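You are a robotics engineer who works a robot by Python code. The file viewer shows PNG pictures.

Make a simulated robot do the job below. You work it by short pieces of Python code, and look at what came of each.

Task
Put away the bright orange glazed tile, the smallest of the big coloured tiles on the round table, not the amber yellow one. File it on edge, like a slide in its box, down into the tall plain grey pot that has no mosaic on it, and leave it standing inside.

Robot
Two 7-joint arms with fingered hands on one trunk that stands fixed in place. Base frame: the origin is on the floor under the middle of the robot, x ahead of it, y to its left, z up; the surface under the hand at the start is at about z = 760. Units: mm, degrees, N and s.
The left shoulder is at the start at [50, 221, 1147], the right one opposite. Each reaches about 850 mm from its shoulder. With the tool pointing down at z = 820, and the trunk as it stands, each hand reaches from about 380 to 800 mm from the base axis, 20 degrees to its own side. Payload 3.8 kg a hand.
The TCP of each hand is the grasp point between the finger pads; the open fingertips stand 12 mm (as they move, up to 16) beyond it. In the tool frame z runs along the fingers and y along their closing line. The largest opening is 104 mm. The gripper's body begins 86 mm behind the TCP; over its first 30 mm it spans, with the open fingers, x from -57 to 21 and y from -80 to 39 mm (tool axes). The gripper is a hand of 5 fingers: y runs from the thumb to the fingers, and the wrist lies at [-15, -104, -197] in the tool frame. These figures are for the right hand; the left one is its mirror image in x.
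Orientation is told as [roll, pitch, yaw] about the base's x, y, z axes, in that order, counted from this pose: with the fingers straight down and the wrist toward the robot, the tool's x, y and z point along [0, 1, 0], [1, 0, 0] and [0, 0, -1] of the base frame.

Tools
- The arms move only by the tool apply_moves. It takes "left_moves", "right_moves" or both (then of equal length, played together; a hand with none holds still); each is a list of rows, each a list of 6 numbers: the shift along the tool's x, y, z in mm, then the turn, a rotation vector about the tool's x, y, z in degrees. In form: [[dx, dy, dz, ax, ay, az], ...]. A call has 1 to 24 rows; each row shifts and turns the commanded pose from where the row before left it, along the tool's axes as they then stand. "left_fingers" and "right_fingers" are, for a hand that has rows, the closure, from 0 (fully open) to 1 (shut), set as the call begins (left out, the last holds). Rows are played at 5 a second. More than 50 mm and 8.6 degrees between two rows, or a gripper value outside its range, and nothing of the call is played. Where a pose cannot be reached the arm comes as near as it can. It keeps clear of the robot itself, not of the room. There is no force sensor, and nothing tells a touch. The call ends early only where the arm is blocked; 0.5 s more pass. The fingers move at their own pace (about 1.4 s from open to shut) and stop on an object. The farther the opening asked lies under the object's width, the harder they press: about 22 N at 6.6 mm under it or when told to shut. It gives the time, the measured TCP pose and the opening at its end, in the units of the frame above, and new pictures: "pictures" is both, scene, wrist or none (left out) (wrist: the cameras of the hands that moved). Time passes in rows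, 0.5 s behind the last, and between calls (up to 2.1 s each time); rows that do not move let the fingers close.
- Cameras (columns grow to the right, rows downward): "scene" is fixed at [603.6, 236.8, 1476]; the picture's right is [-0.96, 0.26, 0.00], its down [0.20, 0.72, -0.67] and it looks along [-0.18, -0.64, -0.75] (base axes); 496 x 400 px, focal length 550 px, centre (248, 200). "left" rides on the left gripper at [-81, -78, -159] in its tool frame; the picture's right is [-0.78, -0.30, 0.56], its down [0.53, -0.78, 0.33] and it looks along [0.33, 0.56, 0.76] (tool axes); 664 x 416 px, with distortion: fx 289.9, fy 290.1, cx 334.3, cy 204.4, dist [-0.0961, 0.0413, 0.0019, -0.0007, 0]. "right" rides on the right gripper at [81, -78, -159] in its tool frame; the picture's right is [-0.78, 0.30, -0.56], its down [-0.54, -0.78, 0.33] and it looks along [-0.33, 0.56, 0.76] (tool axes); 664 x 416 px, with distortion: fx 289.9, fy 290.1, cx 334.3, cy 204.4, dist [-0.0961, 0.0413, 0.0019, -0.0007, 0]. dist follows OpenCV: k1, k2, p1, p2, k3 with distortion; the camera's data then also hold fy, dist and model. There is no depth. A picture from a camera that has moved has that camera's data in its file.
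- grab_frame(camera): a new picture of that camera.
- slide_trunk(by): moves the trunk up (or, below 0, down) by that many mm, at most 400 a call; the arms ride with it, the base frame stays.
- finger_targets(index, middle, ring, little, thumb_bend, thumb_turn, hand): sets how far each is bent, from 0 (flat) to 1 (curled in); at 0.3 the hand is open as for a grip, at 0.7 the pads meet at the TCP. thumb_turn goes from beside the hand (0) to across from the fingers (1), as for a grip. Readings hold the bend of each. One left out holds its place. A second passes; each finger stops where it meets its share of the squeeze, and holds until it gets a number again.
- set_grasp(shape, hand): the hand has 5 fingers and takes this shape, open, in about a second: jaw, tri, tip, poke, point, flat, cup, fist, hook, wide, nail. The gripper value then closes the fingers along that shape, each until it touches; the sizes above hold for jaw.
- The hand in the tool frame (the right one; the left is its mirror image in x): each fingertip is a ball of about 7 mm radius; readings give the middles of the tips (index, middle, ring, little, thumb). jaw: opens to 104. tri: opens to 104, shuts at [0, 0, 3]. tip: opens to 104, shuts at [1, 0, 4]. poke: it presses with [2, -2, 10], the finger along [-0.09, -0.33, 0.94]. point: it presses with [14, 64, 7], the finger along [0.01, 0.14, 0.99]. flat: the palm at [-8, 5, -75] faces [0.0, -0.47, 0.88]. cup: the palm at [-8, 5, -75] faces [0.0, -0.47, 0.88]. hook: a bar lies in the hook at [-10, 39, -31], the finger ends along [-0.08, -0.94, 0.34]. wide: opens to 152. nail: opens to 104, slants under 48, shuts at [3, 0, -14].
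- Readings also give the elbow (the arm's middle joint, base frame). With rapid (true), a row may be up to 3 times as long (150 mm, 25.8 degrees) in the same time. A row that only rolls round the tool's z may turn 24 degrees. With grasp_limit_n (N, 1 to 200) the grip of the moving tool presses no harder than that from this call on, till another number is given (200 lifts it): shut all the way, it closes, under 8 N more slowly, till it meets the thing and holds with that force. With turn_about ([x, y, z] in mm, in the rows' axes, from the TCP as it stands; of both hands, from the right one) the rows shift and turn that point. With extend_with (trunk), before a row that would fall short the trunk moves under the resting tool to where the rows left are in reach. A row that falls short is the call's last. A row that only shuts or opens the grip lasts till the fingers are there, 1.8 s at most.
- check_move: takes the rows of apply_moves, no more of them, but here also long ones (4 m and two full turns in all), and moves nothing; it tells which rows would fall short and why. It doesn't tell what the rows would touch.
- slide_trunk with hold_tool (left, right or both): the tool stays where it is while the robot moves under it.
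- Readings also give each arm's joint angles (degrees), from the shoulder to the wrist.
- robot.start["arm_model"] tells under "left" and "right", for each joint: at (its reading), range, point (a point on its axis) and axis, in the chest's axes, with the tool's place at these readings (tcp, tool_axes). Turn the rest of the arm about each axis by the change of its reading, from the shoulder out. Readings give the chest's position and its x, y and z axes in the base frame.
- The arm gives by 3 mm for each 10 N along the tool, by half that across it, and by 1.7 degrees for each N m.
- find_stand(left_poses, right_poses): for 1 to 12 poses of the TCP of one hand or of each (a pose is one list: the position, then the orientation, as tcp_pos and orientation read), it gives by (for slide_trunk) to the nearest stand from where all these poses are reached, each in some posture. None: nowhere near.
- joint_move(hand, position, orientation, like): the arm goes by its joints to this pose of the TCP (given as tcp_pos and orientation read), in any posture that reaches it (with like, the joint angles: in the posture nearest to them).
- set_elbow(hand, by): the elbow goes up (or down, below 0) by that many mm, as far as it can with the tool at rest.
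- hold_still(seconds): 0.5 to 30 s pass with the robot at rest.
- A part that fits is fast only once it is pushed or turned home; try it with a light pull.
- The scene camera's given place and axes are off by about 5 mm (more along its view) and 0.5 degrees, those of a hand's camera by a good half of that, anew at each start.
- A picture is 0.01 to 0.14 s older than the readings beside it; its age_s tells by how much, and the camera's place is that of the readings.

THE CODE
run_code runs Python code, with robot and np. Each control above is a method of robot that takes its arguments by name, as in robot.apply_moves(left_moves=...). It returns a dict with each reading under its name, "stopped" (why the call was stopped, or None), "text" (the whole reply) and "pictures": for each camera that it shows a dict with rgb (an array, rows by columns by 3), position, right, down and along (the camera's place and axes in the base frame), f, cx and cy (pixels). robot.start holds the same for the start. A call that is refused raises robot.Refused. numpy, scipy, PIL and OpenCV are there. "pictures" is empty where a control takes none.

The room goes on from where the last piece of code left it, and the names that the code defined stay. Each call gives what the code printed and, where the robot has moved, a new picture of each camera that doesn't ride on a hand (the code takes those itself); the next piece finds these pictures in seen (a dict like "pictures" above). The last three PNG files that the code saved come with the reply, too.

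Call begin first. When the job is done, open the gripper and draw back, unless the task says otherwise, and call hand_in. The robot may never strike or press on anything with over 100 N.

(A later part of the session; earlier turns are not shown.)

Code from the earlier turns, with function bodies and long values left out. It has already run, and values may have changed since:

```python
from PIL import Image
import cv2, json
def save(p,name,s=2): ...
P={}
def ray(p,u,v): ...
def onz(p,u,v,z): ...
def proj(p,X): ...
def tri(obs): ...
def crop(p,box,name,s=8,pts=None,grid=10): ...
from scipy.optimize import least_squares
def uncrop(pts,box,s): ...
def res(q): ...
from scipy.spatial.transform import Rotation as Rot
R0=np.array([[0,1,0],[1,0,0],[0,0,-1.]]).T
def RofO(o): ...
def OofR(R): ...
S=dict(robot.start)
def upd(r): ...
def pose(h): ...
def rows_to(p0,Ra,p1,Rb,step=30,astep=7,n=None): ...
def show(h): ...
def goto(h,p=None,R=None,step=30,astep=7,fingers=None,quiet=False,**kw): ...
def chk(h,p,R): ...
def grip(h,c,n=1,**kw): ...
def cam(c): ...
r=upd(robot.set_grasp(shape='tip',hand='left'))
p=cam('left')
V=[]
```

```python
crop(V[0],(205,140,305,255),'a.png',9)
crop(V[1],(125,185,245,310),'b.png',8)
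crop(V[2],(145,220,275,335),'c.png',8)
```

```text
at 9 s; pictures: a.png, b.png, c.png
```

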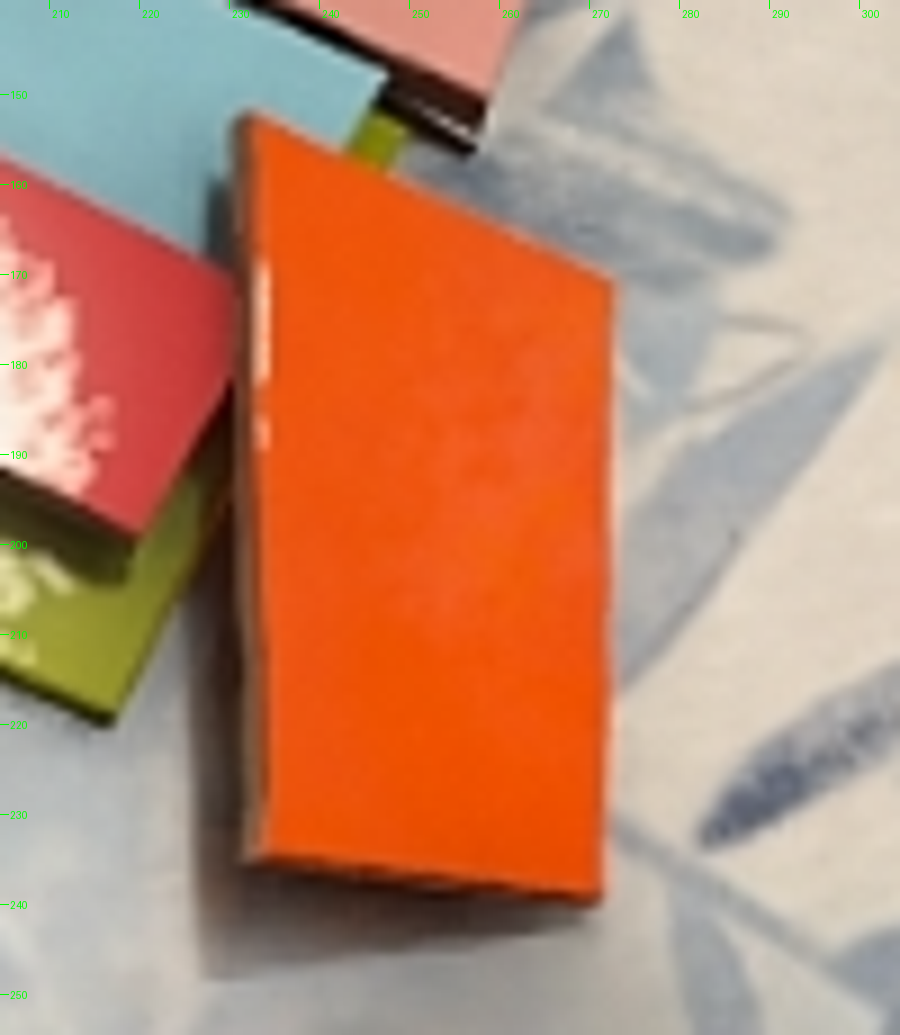

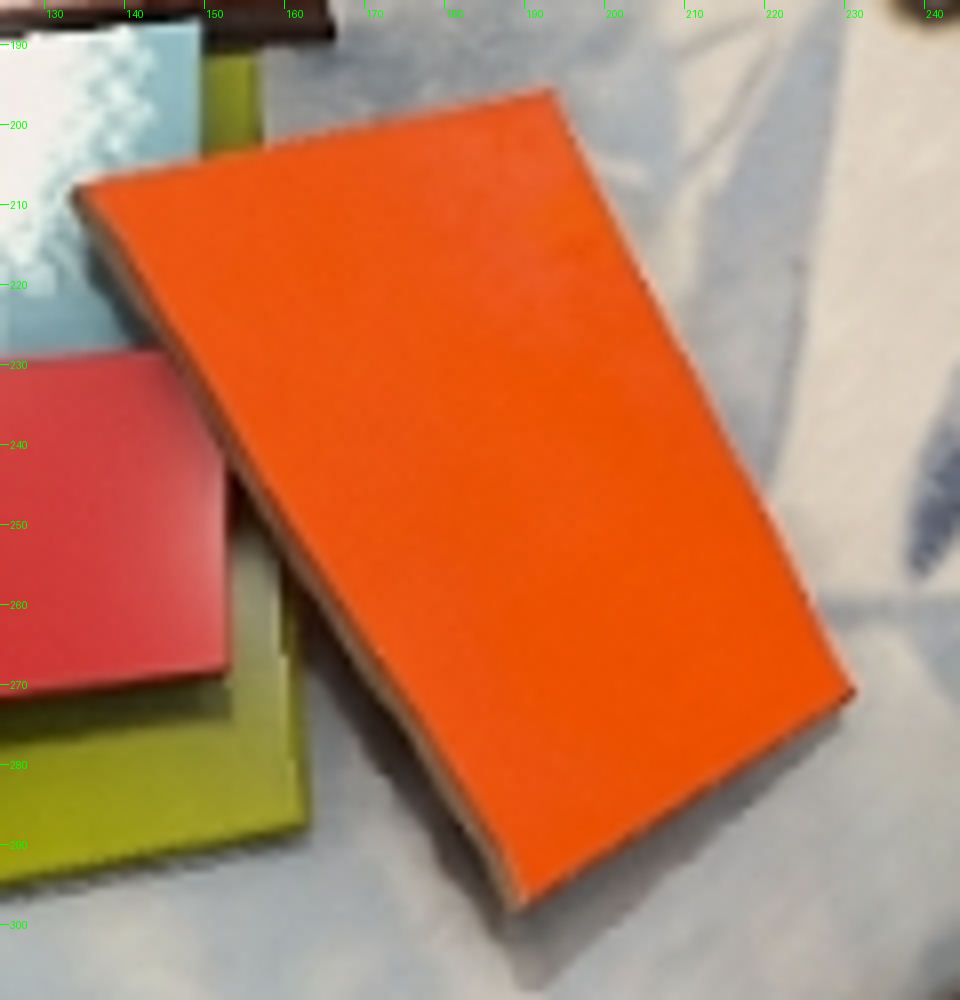

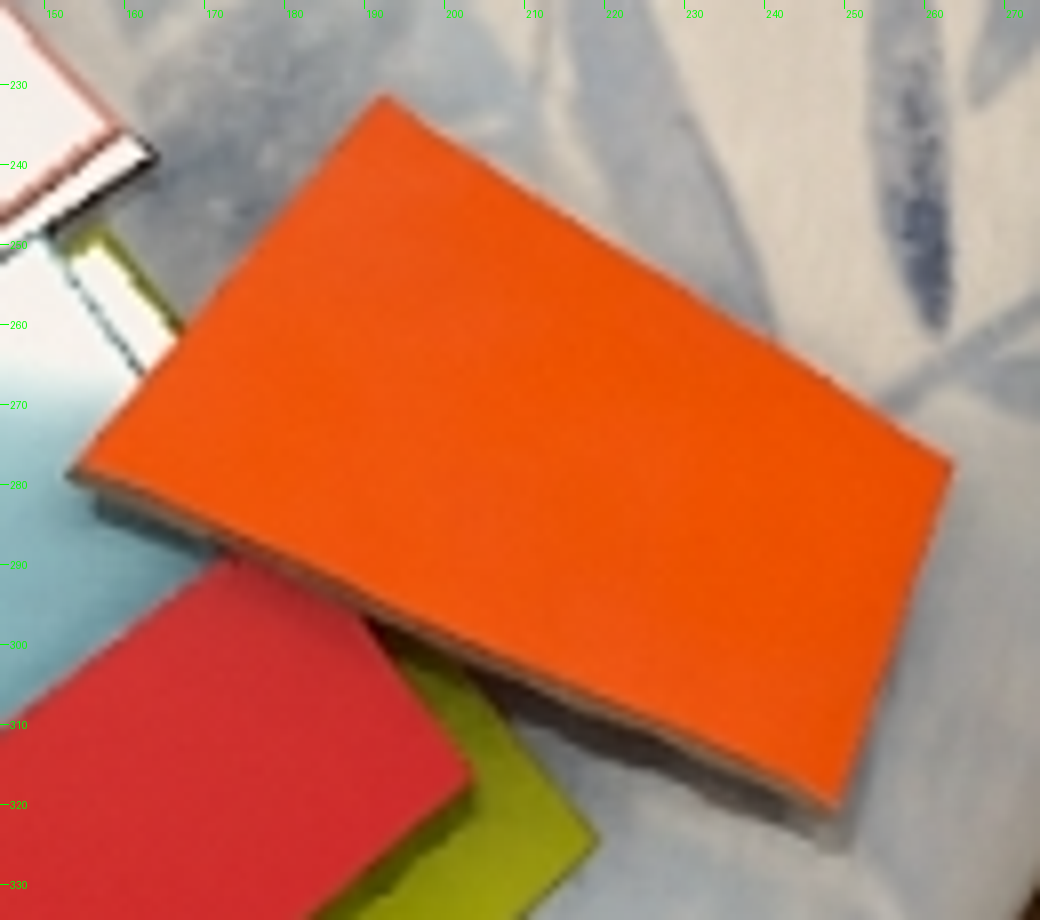

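```python
cor={ 'A':[(604,897),(855,690),(956,463)],'B':[(266,852),(527,902),(838,806)],'C':[(252,110),(82,186),(76,463)],'D':[(616,283),(552,88),(384,92)]}
boxes=[((205,140),9),((125,185),8),((145,220),8)]
COR={k:[(V[i],)+uncrop([v[i]],*boxes[i])[0] for i in range(3)] for k,v in cor.items()}
T={}
for k in COR:
    X,e=tri(COR[k]);T[k]=X;print(k,X,e)
for a,b in ['AB','BC','CD','DA','AC','BD']:print(a,b,np.linalg.norm(T[a]-T[b]).round(1))
sift=cv2.SIFT_create(contrastThreshold=0.01)
def feats(p):
    g=cv2.cvtColor(p['rgb'],cv2.COLOR_RGB2GRAY);g=cv2.resize(g,None,fx=2,fy=2,interpolation=cv2.INTER_CUBIC)
    k,d=sift.detectAndCompute(g,None);return np.array([((q.pt[0]+.5)/2-.5,(q.pt[1]+.5)/2-.5) for q in k]),d
def ortho(p,z=760,box=(380,-620,860,60),res=0.7):
    xs=np.arange(box[0],box[2],res);ys=np.arange(box[1],box[3],res)
    X,Y=np.meshgrid(xs,ys);pts=np.stack([X.ravel(),Y.ravel(),np.full(X.size,z)],1)
    uv=proj(p,pts).astype(np.float32)
    c=(pts-p['position']);ok=(c@p['along'])/np.linalg.norm(c,axis=1)>0.5
    uv[~ok]=-10
    return cv2.remap(p['rgb'],uv[:,0].reshape(X.shape),uv[:,1].reshape(X.shape),cv2.INTER_CUBIC),box,res
def match(pa,pb,z=760):
    ia,box,res=ortho(pa,z);ib,_,_=ortho(pb,z)
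    ka,da=sift.detectAndCompute(cv2.cvtColor(ia,cv2.COLOR_RGB2GRAY),None);kb,db=sift.detectAndCompute(cv2.cvtColor(ib,cv2.COLOR_RGB2GRAY),None)
    out=[]
    for m,n in cv2.BFMatcher().knnMatch(da,db,k=2):
        if m.distance<0.75*n.distance:
            a=np.array(ka[m.queryIdx].pt)*res+box[:2];b=np.array(kb[m.trainIdx].pt)*res+box[:2]
            if np.linalg.norm(a-b)<12: out.append((proj(pa,[*a,z])[0],proj(pb,[*b,z])[0]))
    return out
VV=[P['right']]+V
M={}
for i in range(4):
    for j in range(i+1,4):
        M[i,j]=match(VV[i],VV[j])
        Z=np.array([np.r_[tri([(VV[i],*a),(VV[j],*b)])[0][2],tri([(VV[i],*a),(VV[j],*b)])[1][0]] for a,b in M[i,j]])
        print(i,j,len(M[i,j]),np.median(Z,0))
```

```text
A [ 483.7 -441.   767.7] [2.7, 1.2, 1.5]
B [ 462.1 -402.5  782.6] [2.5, 1.1, 1.3]
C [ 536.4 -358.6  785.2] [2.5, 1.3, 1.2]
D [ 557.8 -406.7  767.2] [2.7, 1.0, 1.7]
A B 46.6
B C 86.3
C D 55.6
D A 81.6
A C 99.3
B D 97.0
0 1 642 [756.8   0.3]
0 2 383 [750.9   1.9]
0 3 248 [777.1   2. ]
1 2 447 [764.3   1.9]
1 3 313 [763.8   2.3]
2 3 570 [761.9   0.6]
at 9 s; pictures: none, as the robot has not moved
```

```python
def corr(p,q):
    Rc=np.stack([p['right'],p['down'],p['along']],1)
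    u,s_,vt=np.linalg.svd(Rc);Rc=u@vt
    p2=dict(p);p2['position']=p['position']+Rc@q[:3]
    Rn=Rc@Rot.from_rotvec(np.radians(q[3:6])).as_matrix()
    p2['right'],p2['down'],p2['along']=Rn[:,0],Rn[:,1],Rn[:,2];return p2
def und(p,uv):
    uv=np.array(uv,float).reshape(-1,1,2)
    if 'dist' in p:
        K=np.array([[p['f'],0,p['cx']],[0,p['fy'],p['cy']],[0,0,1.]])
        return cv2.undistortPointsIter(uv,K,np.array(p['dist']),None,None,(3,50,1e-9))[:,0]
    return (uv[:,0]-[p['cx'],p['cy']])/p['f']
def onzn(p,xy,z):
    d=p['along'][None]+xy[:,:1]*p['right'][None]+xy[:,1:]*p['down'][None]
    return p['position']+d*((z-p['position'][2])/d[:,2:3])
def bundle(VV,M,kind):
    # kind: list of mount index per view
    MM={k:(und(VV[k[0]],[a for a,b in v]),und(VV[k[1]],[b for a,b in v])) for k,v in M.items() if len(v)>10}
    nk=max(kind)+1
    def f(q):
        z=q[0];ps=[corr(p,q[1+6*kind[i]:7+6*kind[i]]+q[1+6*nk+6*i:7+6*nk+6*i]) for i,p in enumerate(VV)]
        r=[]
        for (i,j),(a,b) in MM.items():
            r.append(((onzn(ps[i],a,z)-onzn(ps[j],b,z))[:,:2]).ravel()/1.0)
        r.append(q[1:1+6*nk]/np.tile([3,3,3,.3,.3,.3],nk)*1)
        r.append(q[1+6*nk:]/np.tile([.3,.3,.3,.06,.06,.06],len(VV))*1)
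        return np.concatenate(r)
    nprior=6*nk+6*len(VV)
    def g(q):
        r=f(q);d=r[:-nprior];d=np.sign(d)*np.sqrt(np.log1p((d/0.5)**2))*0.7
        return np.r_[d,r[-nprior:]]
    s=least_squares(g,np.r_[760,np.zeros(nprior)])
    print('z',s.x[0],'mounts',np.round(s.x[1:1+6*nk].reshape(-1,6),2).tolist(),'med res',np.median(abs(f(s.x)[:-nprior])))
    print(np.round(s.x[1+6*nk:].reshape(-1,6),2).tolist())
    q=s.x
    return q,[corr(p,q[1+6*kind[i]:7+6*kind[i]]+q[1+6*nk+6*i:7+6*nk+6*i]) for i,p in enumerate(VV)]
q,VC=bundle(VV,M,[0]*4)
QR=q[1:7]
for k in COR:
    X,e=tri([(VC[i+1],)+COR[k][i][1:] for i in range(3)]);T[k]=X;print(k,X,e)
for a,b in ['AB','BC','CD','DA','AC','BD']:print(a,b,np.linalg.norm(T[a]-T[b]).round(1))
```

```text
z 756.7006250683525 mounts [[-2.32, 2.24, -2.66, -0.25, 0.13, -0.33]] med res 0.18001480542369563
[[-0.15, 0.02, 0.28, 0.03, 0.06, 0.01], [0.45, -0.14, -0.31, -0.03, 0.04, -0.05], [0.14, 0.03, -0.82, 0.04, -0.12, 0.12], [-0.47, 0.12, 0.83, -0.04, 0.02, -0.09]]
A [ 480.6 -440.6  761.8] [0.1, 0.2, 0.1]
B [ 458.5 -401.2  777.1] [0.1, 0.1, 0.1]
C [ 534.2 -356.3  779.4] [0.2, 0.2, 0.2]
D [ 556.1 -405.4  760.9] [0.1, 0.2, 0.2]
A B 47.6
B C 88.1
C D 56.9
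D A 83.3
A C 101.4
B D 99.1
at 9 s; pictures: none, as the robot has not moved
```

```python
def Rtilt(yaw,ax=0,ay=0,az=0): return RofO([0,0,yaw])@Rot.from_rotvec(np.radians([ax,ay,az])).as_matrix()
goto('right',[480,-440,900],Rtilt(-45,ax=25));V.append(cam('right'));save(V[-1],'a.png',2)
goto('right',[470,-420,900],Rtilt(-45,ay=25));V.append(cam('right'));save(V[-1],'b.png',2)
goto('right',[470,-440,900],Rtilt(-30,ay=-20));V.append(cam('right'));save(V[-1],'c.png',2)
VV=[P['right']]+V
M={}
for i in range(len(VV)):
    for j in range(i+1,len(VV)):
        M[i,j]=match(VV[i],VV[j])[::3]
q,VC=bundle(VV,M,[0]*len(VV));QR=q[1:7];ZT=q[0]
for k in COR:
    X,e=tri([(VC[i+1],)+COR[k][i][1:] for i in range(3)]);T[k]=X;print(k,X,e)
```

```text
right t 10.9 pos [479.4, -441.7, 897.6] ori [0.1, 24.9, -44.8] w 103.5 J [47.0, 71.4, -32.3, 93.9, -114.1, 92.4, -122.5] elb [137.2, -496.1, 1078.9]
right t 12.6 pos [470.3, -418.5, 901.1] ori [24.9, -0.1, -44.8] w 103.5 J [31.5, 106.3, -44.9, 123.6, -133.9, 37.8, -72.6] elb [45.8, -507.3, 1212.3]
right t 14.4 pos [468.5, -441.4, 899.9] ori [-20.1, 0.2, -30.2] w 103.5 J [35.4, 74.2, -30.7, 115.9, -144.9, 91.5, -125.5] elb [119.0, -500.9, 1073.1]
z 761.8359172651766 mounts [[0.44, 0.56, -4.18, -0.33, 0.22, -0.17]] med res 0.17431170682722552
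[[-0.13, 0.16, 0.38, -0.0, 0.06, -0.04], [0.71, -0.02, -0.69, -0.04, 0.04, -0.08], [0.2, 0.06, -1.05, 0.06, -0.12, 0.1], [-0.42, -0.24, 0.66, -0.0, -0.0, -0.1], [-0.0, -0.2, 0.9, 0.06, 0.07, 0.02], [-0.53, 0.05, 0.23, -0.02, 0.01, -0.0], [0.18, 0.2, -0.47, -0.06, -0.04, 0.11]]
A [ 480.9 -441.6  766.9] [0.1, 0.2, 0.1]
B [ 459.1 -402.4  782.1] [0.1, 0.1, 0.0]
C [ 534.5 -357.9  784.5] [0.1, 0.2, 0.2]
D [ 556.2 -406.8  766. ] [0.1, 0.2, 0.2]
at 14 s; pictures: scene, a.png, b.png, c.png
```

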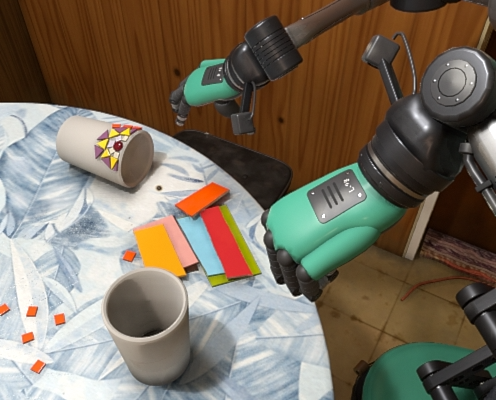

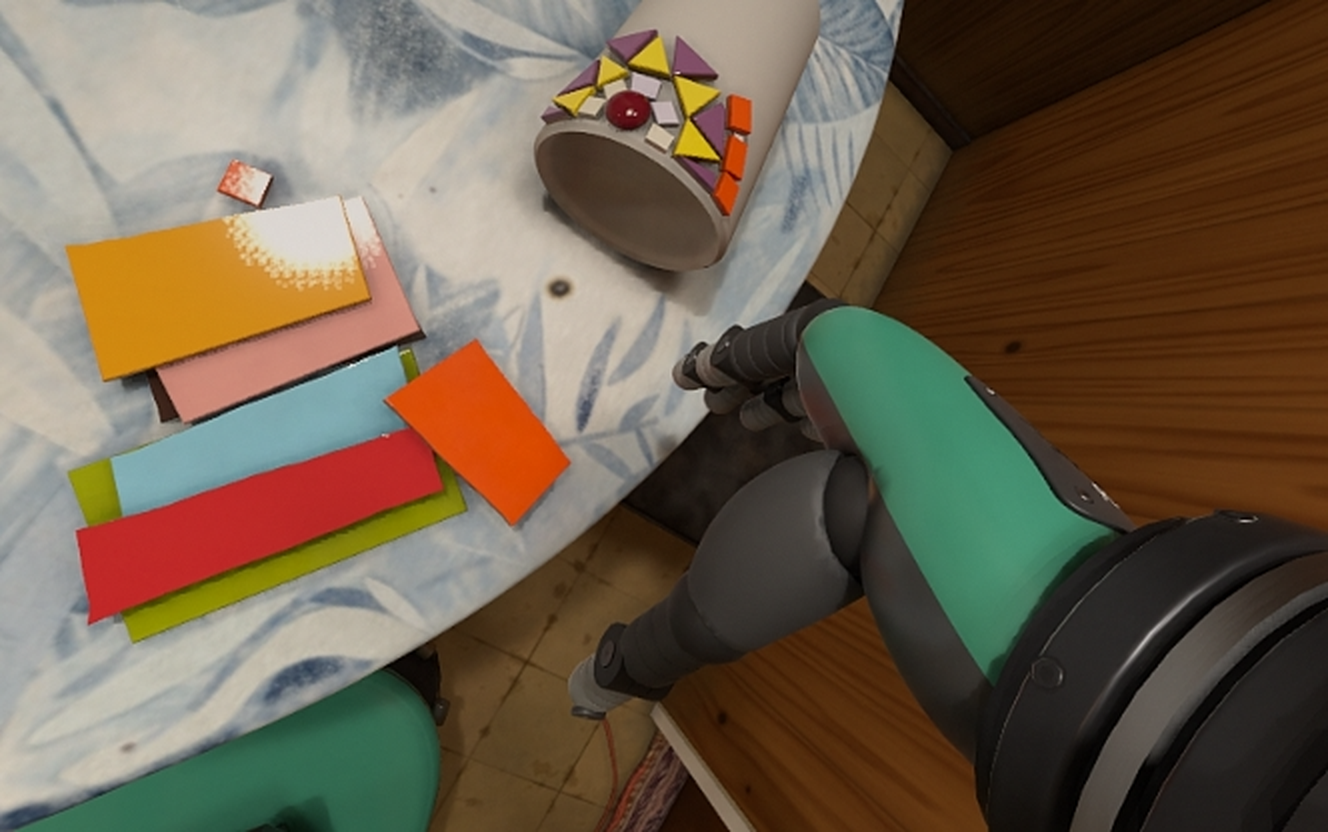

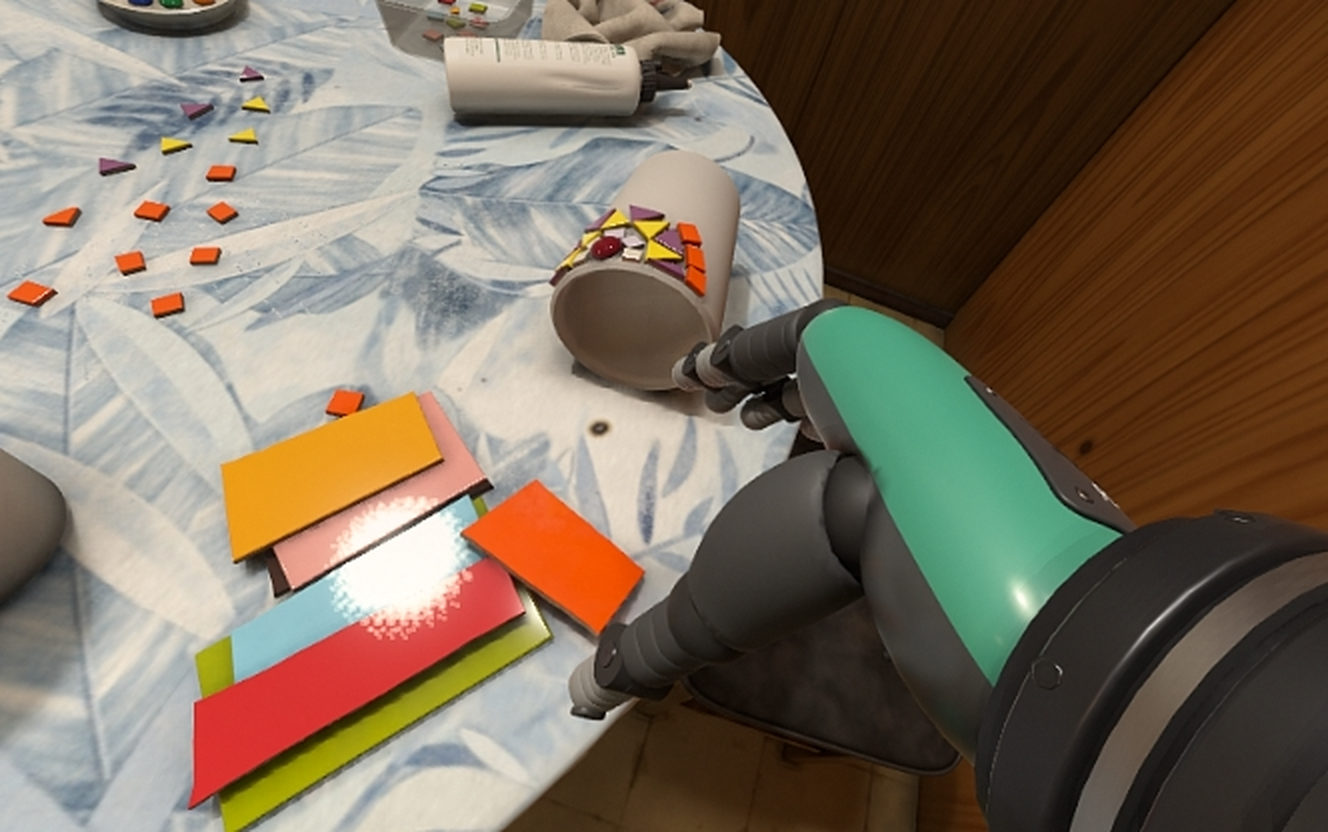

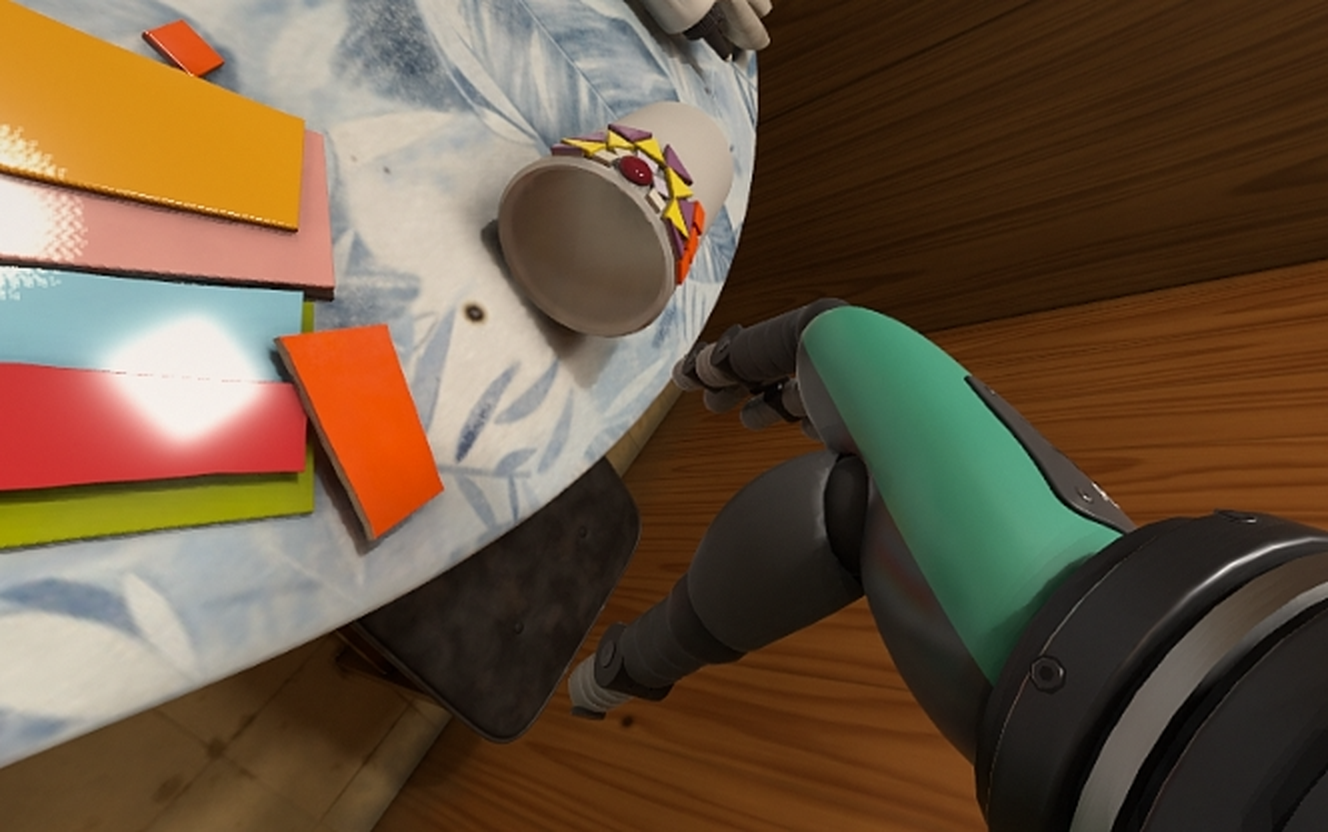

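```python
goto('right',[470,-440,900],Rtilt(-61))
upd(robot.set_grasp(shape='nail',hand='right'))
ims=[];ims2=[]
for c in [0.3,0.4,0.5,0.6,0.8,1.0]:
    grip('right',c)
    p=cam('right');ims.append(p['rgb'][160:380,270:450])
    p=cam('scene');ims2.append(p['rgb'][40:170,160:280])
Image.fromarray(np.vstack([np.hstack(ims[:3]),np.hstack(ims[3:])])).resize((1350,1100),Image.BICUBIC).save('a.png')
Image.fromarray(np.vstack([np.hstack(ims2[:3]),np.hstack(ims2[3:])])).resize((1440,1040),Image.BICUBIC).save('b.png')
```

```text
right t 16.1 pos [471.4, -439.4, 900.8] ori [0.0, 0.0, -61.2] w 103.5 J [31.2, 73.4, -24.2, 114.7, -141.1, 96.0, -92.3] elb [112.8, -498.1, 1070.0]
right w 74.4 bend [0.41, 0.93, 0.95, 0.96, 0.42, 1.0] tips [[-0.4, 43.9, 3.2], [-9.3, -4.3, -46.3], [-24.8, -7.2, -56.6], [-35.3, -8.5, -61.4], [-0.7, -43.7, 2.8]]
right w 41.5 bend [0.57, 0.94, 0.97, 0.98, 0.46, 1.0] tips [[0.6, 28.9, -1.3], [-9.6, -4.0, -49.8], [-24.5, -7.1, -57.8], [-35.2, -7.4, -64.4], [0.8, -28.8, -6.2]]
right w 54.9 bend [0.58, 0.93, 0.96, 0.97, 0.38, 1.0] tips [[-0.8, 30.9, -9.6], [-7.7, -4.4, -47.9], [-26.5, -7.2, -56.5], [-36.7, -8.5, -63.0], [0.1, -30.5, -11.3]]
right w 42.0 bend [0.63, 0.93, 0.95, 0.96, 0.4, 1.0] tips [[0.8, 28.2, -13.2], [-8.6, -4.1, -46.9], [-24.7, -7.1, -55.4], [-36.8, -8.2, -62.5], [0.9, -29.4, -14.5]]
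right w 21.4 bend [0.72, 0.93, 0.95, 0.96, 0.5, 1.0] tips [[2.1, 18.4, -13.6], [-8.6, -4.1, -46.9], [-24.7, -7.1, -55.4], [-36.8, -8.2, -62.5], [3.0, -19.4, -15.4]]
right w 0.0 bend [0.76, 0.93, 0.95, 0.96, 0.51, 1.0] tips [[3.7, 5.6, -13.3], [-8.6, -4.1, -46.9], [-24.7, -7.1, -55.4], [-36.8, -8.2, -62.5], [2.0, -6.7, -14.0]]
at 25 s; pictures: scene, a.png, b.png
```

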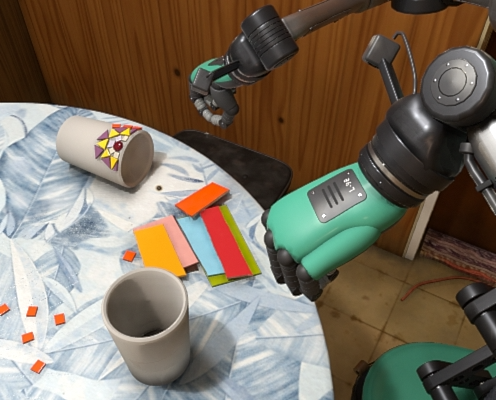

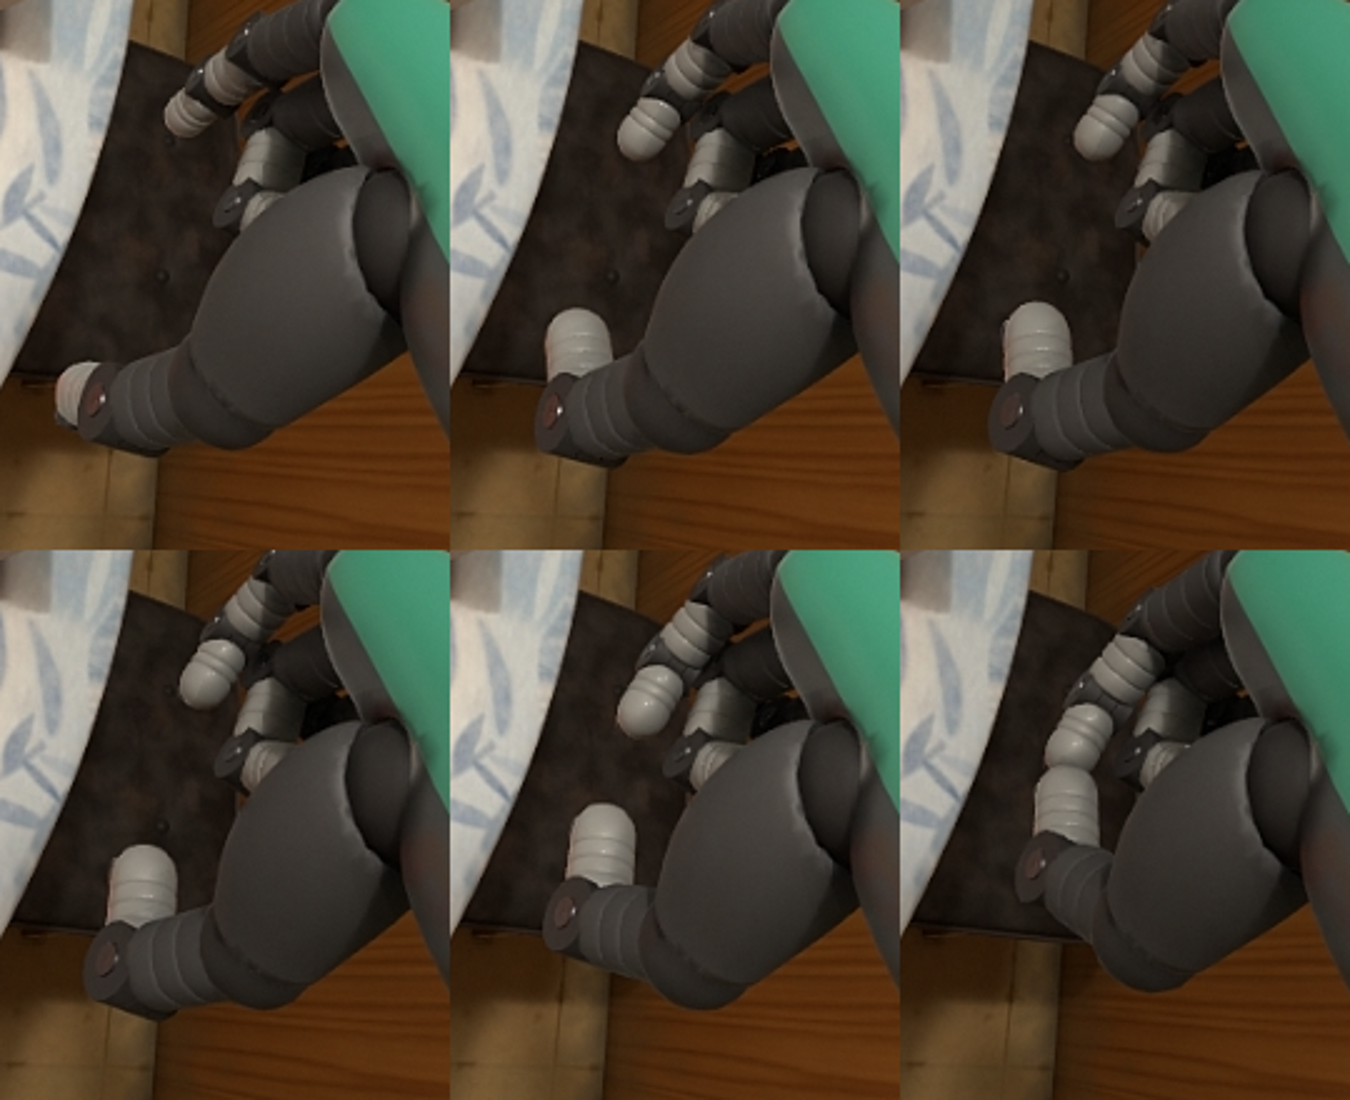

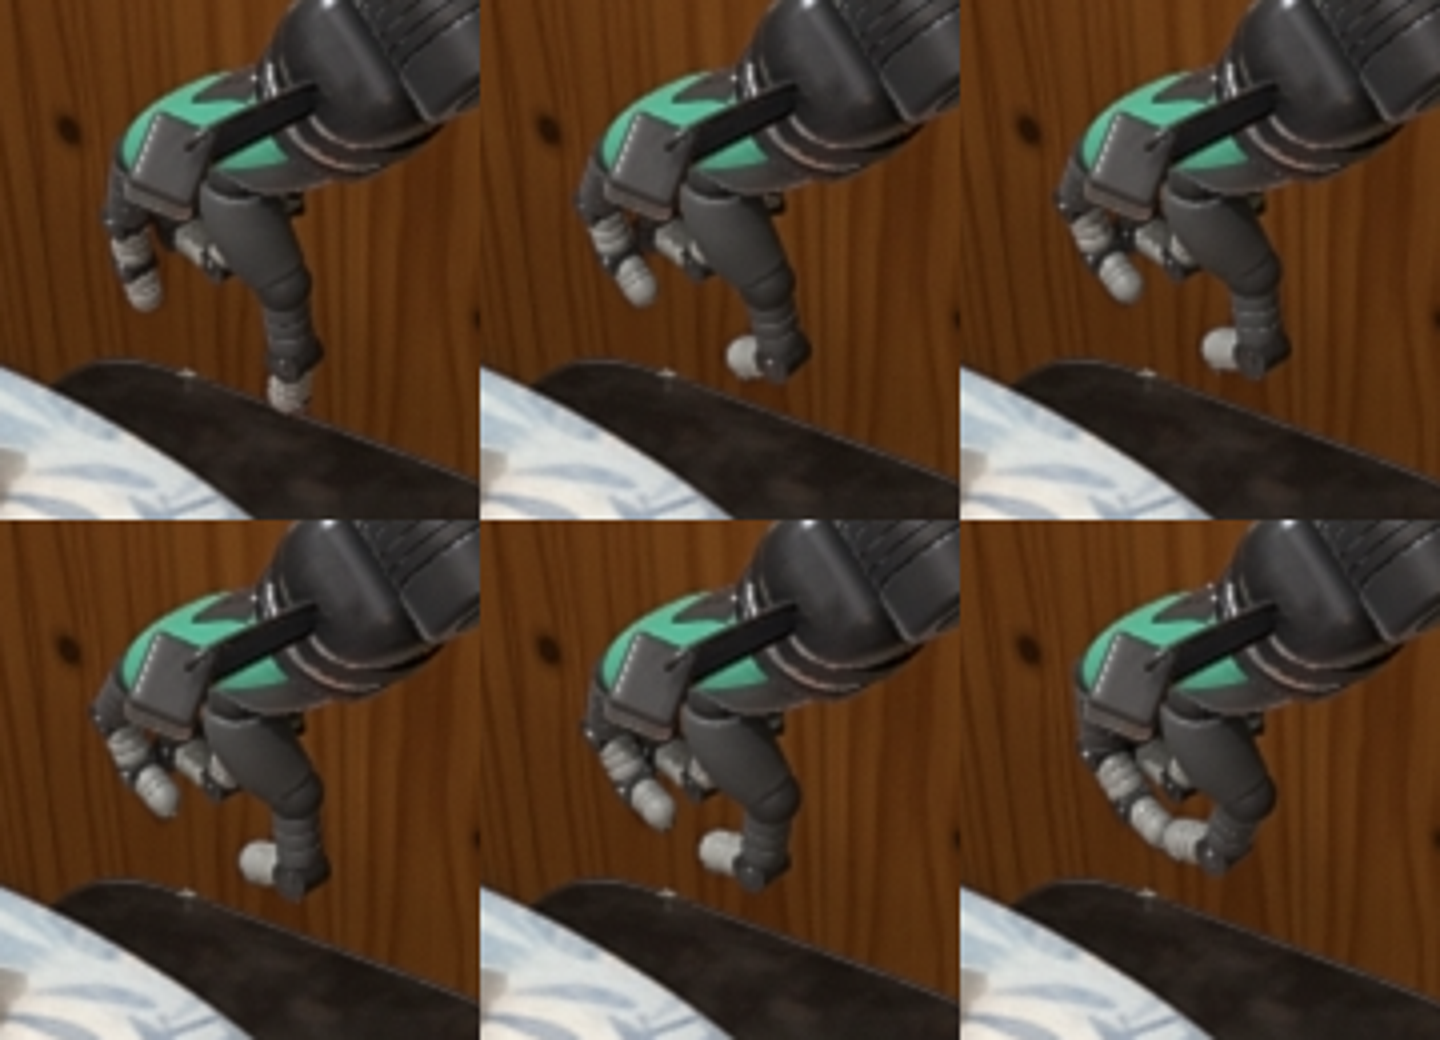

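```python
upd(robot.set_grasp(shape='tri',hand='right'))
for c in [0.0,0.1,0.2]: grip('right',c)
# VC: 0=start,1..3 close,4..6 tilted
def T2(obs): return tri([(VC[i],u/2-.5,v/2-.5) for i,u,v in obs])
print('blue far corner',T2([(1,495,296),(2,299,375),(4,396,347),(6,303,291)]))
print('green far corner',T2([(1,501,307),(2,315,383),(4,412,350),(6,314,303)]))
print('green near corner',T2([(1,434,438),(2,327,577),(3,439,650),(4,467,510),(6,313,512)]))
print('red near corner',T2([(1,440,398),(2,307,538),(3,408,634),(4,444,490),(6,304,470)]))
print('pink corner',T2([(1,517,303),(2,330,366),(4,421,332),(6,334,288)]))
AM=robot.start['arm_model']
def fk(h,q,chest=None):
    m=AM[h];R=np.eye(3);t=np.zeros(3);pts=[]
    for i in range(7):
        a=np.array(m['axis'][i],float);a/=np.linalg.norm(a);p=np.array(m['point'][i],float)
        pts.append(R@p+t)
        Ri=Rot.from_rotvec(a*np.radians(q[i]-m['at'][i])).as_matrix()
        t=R@(p-Ri@p)+t;R=R@Ri
    C=np.array(S['chest axes']).T;c=np.array(S['chest position']) if chest is None else chest
    return C@(R@np.array(m['tcp'])+t)+c, C@R@np.array(m['tool_axes']).T, [C@p+c for p in pts]
p_,R_,pts=fk('right',S['right_joint angles']);print(p_,OofR(R_),pts[3],S['right_tcp_pos'],S['right_elbow'],S['chest position'])
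im,box,res_=ortho(VC[4],762,box=(400,-520,660,-260),res=0.25);Image.fromarray(im[::-1]).save('a.png')
```

```text
right w 100.0 bend [0.3, 0.3, 0.95, 0.96, 0.32, 0.97] tips [[8.6, 59.6, 3.1], [-7.8, 58.2, 4.6], [-24.9, -6.7, -55.9], [-35.8, -7.7, -62.2], [-0.1, -59.8, 1.6]]
right w 93.7 bend [0.34, 0.34, 0.95, 0.96, 0.34, 0.98] tips [[9.0, 53.5, 4.0], [-10.0, 53.8, 3.7], [-25.0, -7.6, -54.6], [-37.2, -7.5, -61.8], [0.2, -54.7, 2.7]]
right w 83.1 bend [0.38, 0.38, 0.95, 0.96, 0.39, 0.98] tips [[8.2, 48.7, 3.9], [-8.8, 48.8, 4.0], [-25.0, -7.6, -54.6], [-35.7, -8.3, -61.2], [0.0, -49.3, 3.6]]
blue far corner (array([ 559. , -367.6,  771.7]), [0.3, 0.1, 0.2, 0.4])
green far corner (array([ 556.6, -374. ,  768.8]), [0.4, 0.5, 0.7, 0.6])
green near corner (array([ 470. , -382.5,  765.9]), [0.8, 0.5, 0.3, 0.3, 0.2])
red near corner (array([ 485.3, -373.9,  776.7]), [0.5, 0.4, 0.1, 0.5, 0.5])
pink corner (array([ 564.5, -380.1,  770.9]), [0.5, 0.7, 0.7, 0.2])
[ 471.2 -439.9  900.4] [ -0.1   0.1 -61.1] [ 112.2 -497.8 1070. ] [471.4, -439.4, 900.9] [112.8, -498.1, 1070.0] [10.7, -0.5, 1152.2]
at 28 s; pictures: scene, a.png
```

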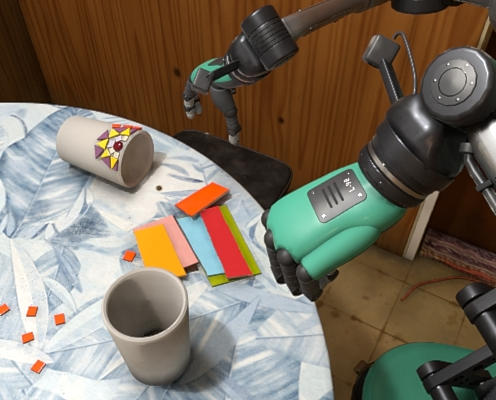

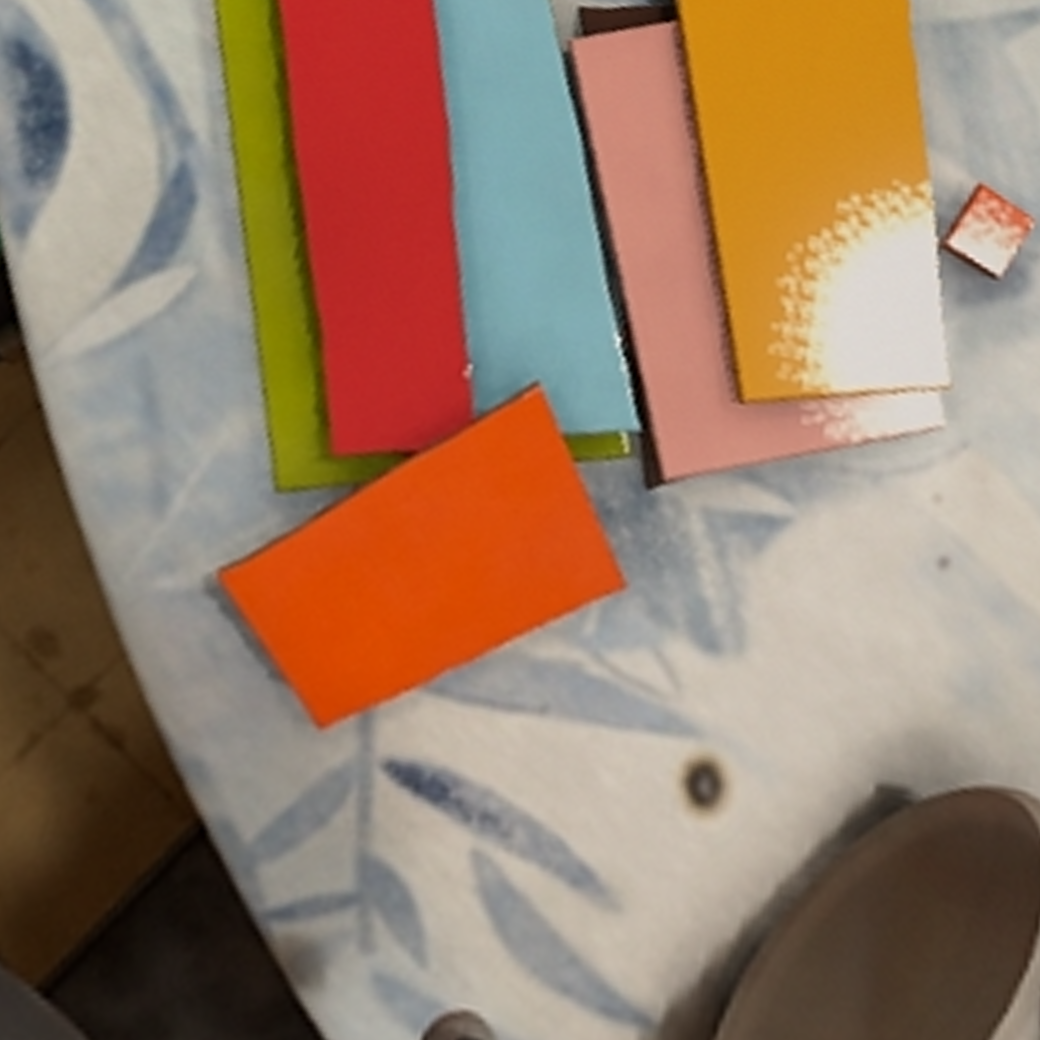

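```python
def unit(v): v=np.array(v,float);return v/np.linalg.norm(v)
A_,B_,C_,D_=[T[k] for k in 'ABCD']
n=unit(np.cross(C_-A_,B_-D_));print('n',n*100)
TH=4.0
cT=B_+unit(A_-B_)*8.5-n*TH/2; cF=C_+unit(D_-C_)*15.6-n*TH/2
yg=unit(cF-cT);zg=-n;zg=unit(zg-yg*(zg@yg));xg=np.cross(yg,zg)
Rg=np.stack([xg,yg,zg],1);pg=(cT+cF)/2-zg*3.8
print('grasp',pg,OofR(Rg),np.linalg.norm(cF-cT))
for k in 'ABCD':print(k,Rg.T@(T[k]-pg))
rng=np.random.default_rng(0)
def ik(h,p,R,q0,elb=None):
    lo,hi=np.array(AM[h]['range']).T
    def f(q):
        a,b,pts=fk(h,q)
        r=np.r_[a-p,np.degrees(Rot.from_matrix(b.T@R).as_rotvec())*3,(q-q0)*1e-3]
        return r
    s=least_squares(f,np.clip(q0,lo+1,hi-1),bounds=(lo,hi),max_nfev=60)
    return s.x,np.linalg.norm(s.fun[:6]),np.min(np.minimum(s.x-lo,hi-s.x))
def iks(h,p,R,N=25):
    lo,hi=np.array(AM[h]['range']).T;out=[]
    for i in range(N):
        q,e,m=ik(h,p,R,rng.uniform(lo,hi))
        if e<1: out.append((m,q,fk(h,q)[2][3]))
    out.sort(key=lambda t:-t[0])
    for m,q,e in out[:10]:print(round(m),np.round(q),np.round(e))
    return out
o=iks('right',pg,Rg)
chk('right',pg-zg*80,Rg)
```

```text
n [ 14.3 -29.1  94.6]
grasp [ 502.  -390.9  781.1] [18.9 -0.  26.1] 86.30372643766148
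A [-38.9 -41.2   1.7]
B [  8.5 -43.6   1.8]
C [15.6 43.7  1.8]
D [-41.   41.6   1.9]
43 [ 20.  49.  -2.  78.  83. -72. -32.] [ 120. -441.  965.]
41 [ 20.  46.   1.  78.  80. -74. -33.] [ 122. -433.  956.]
40 [ 20.  46.   2.  78.  80. -75. -33.] [ 122. -431.  954.]
35 [ 21.  39.   9.  78.  72. -80. -34.] [ 130. -409.  935.]
28 [  23.   33.   15.   78. -115.   85.  144.] [ 138. -388.  922.]
24 [ 21.  54.  -8.  78. -91.  67. 148.] [ 118. -455.  982.]
20 [  28.   21.   27.   78. -131.   95.  137.] [ 166. -338.  904.]
18 [ 103.   72. -129.   78.  -29.   38.  127.] [ 164. -492. 1138.]
18 [ 103.    3.  129.   78.  -72.  -80. -108.] [ 341. -259. 1154.]
12 [-54. 131.   2.  78.  31.  38.  90.] [ 234. -442. 1209.]
right hand would fall short: row 10, 11, 12 (row 10: joint 7 at its end (1 is at the shoulder); short by 5.0 mm and 7.0 degrees; another posture of the arm reaches the last pose; with extend_with the robot looks for a place from which the rows are in reach)
right fingertips at the last pose, as now bent (base frame): [[552.0, -385.0, 855.0], [560.0, -399.0, 849.0], [525.0, -455.0, 900.0], [530.0, -466.0, 902.0], [469.0, -435.0, 853.0]]
at 28 s; pictures: scene
```

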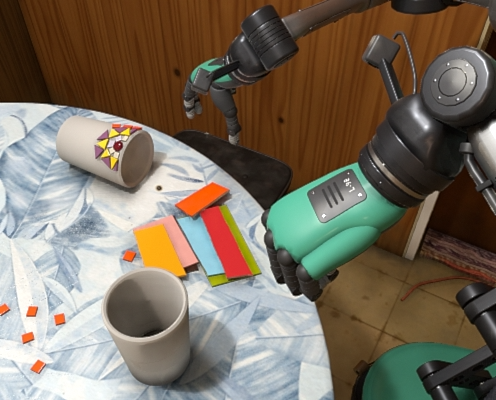

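```python
def handover(pitch,yaw):
    Rf=Rot.from_euler('xyz',[0,pitch,yaw],degrees=True).as_matrix();f,l,u=Rf.T
    return np.stack([u,(f-l)/2**.5,(f+l)/2**.5],1)
def left_from_right(pR,RR,ang=15,pinch=(-20,-34,3.8),back=0):
    a=np.radians(ang);zL=np.array([np.sin(a),np.cos(a),0]);yL=np.array([0,0,1.]);xL=np.cross(yL,zL)
    RL=RR@np.stack([xL,yL,zL],1);pL=pR+RR@np.array(pinch)-RL[:,2]*(4+back)
    return pL,RL
pH=np.array([470,-130,900.]);RH=handover(30,0)
print('right',OofR(RH));o=iks('right',pH,RH,16)
pL,RL=left_from_right(pH,RH);print('left',pL,OofR(RL));o=iks('left',pL,RL,16)
print('left pot');o=iks('left',np.array([633,-133,855]),RofO([0,0,-30]),16)
print('left pot high');o=iks('left',np.array([633,-133,1010]),RofO([0,0,-30]),16)
```

```text
right [ 67.8  20.7 -49.1]
5 [  96.   68. -123.  139.   -5.  -61. -166.] [ 183. -482. 1126.]
5 [-10.  16. -10. 139.   2. -58. 107.] [  -9. -299.  870.]
4 [ 29.  67. -54. 139.  -4. -59. 168.] [ 116. -480. 1025.]
left [ 438.6 -100.5  893.8] [-82.8  20.7  49.1]
21 [ 39.  18. -82. 116. 143.  85.   0.] [202. 284. 904.]
21 [ 39.  18. -82. 116. 143.  85.   0.] [202. 284. 904.]
16 [  71.   16. -108.  116.  -16.  -97. -156.] [ 302.  272. 1005.]
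13 [ 52.  19. -92. 116. 151.  91.   9.] [247. 286. 939.]
0 [-25. -23. -39. 116. -64. -29. 130.] [-73.  89. 915.]
0 [-25. -23. -39. 116. 116.  29. -50.] [-73.  89. 915.]
0 [ 28.  16. -73. 116. -43. -78. 172.] [155. 273. 878.]
0 [ 122.  -23. -141.  116. -146.   87.   80.] [ 298.   89. 1233.]
0 [ 28.  16. -73. 116. -43. -78. 172.] [155. 273. 878.]
0 [ 105.   -5. -132.  116. -164.   97.   60.] [ 340.  176. 1160.]
left pot
20 [ 90.  -3. -94.  51.  67. -49.  33.] [ 337.  178. 1102.]
19 [  95.   -4. -105.   51.   76.  -44.   35.] [ 339.  174. 1125.]
18 [ 74.  -5. -64.  51.  41. -60.  23.] [ 319.  166. 1042.]
13 [ 68. -10. -50.  51.  29. -64.  16.] [ 305.  150. 1020.]
12 [ 66. -11. -46.  51.  25. -65.  14.] [ 300.  143. 1014.]
left pot high
22 [104.  -1. -88.  54.  77. -62.  29.] [ 340.  184. 1177.]
21 [ 108.   -2.  -96.   54.  -95.   58. -150.] [ 337.  183. 1195.]
21 [100.  -2. -81.  54.  70. -65.  28.] [ 341.  182. 1162.]
21 [ 110.   -2.  -99.   54.  -92.   56. -150.] [ 336.  182. 1202.]
21 [ 98.  -2. -77.  54.  66. -67.  27.] [ 341.  181. 1153.]
19 [ 94.  -4. -69.  54.  58. -70.  25.] [ 340.  175. 1135.]
19 [  97.   -3.  -75.   54. -116.   68. -153.] [ 341.  179. 1149.]
18 [  95.   -3.  -72.   54. -118.   69. -154.] [ 340.  178. 1142.]
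17 [ 121.   -6. -119.   54.  -69.   46. -152.] [ 322.  167. 1243.]
4 [ 76. -19. -29.  54.  17. -83.   8.] [ 312.  114. 1070.]
at 28 s; pictures: none, as the robot has not moved
```

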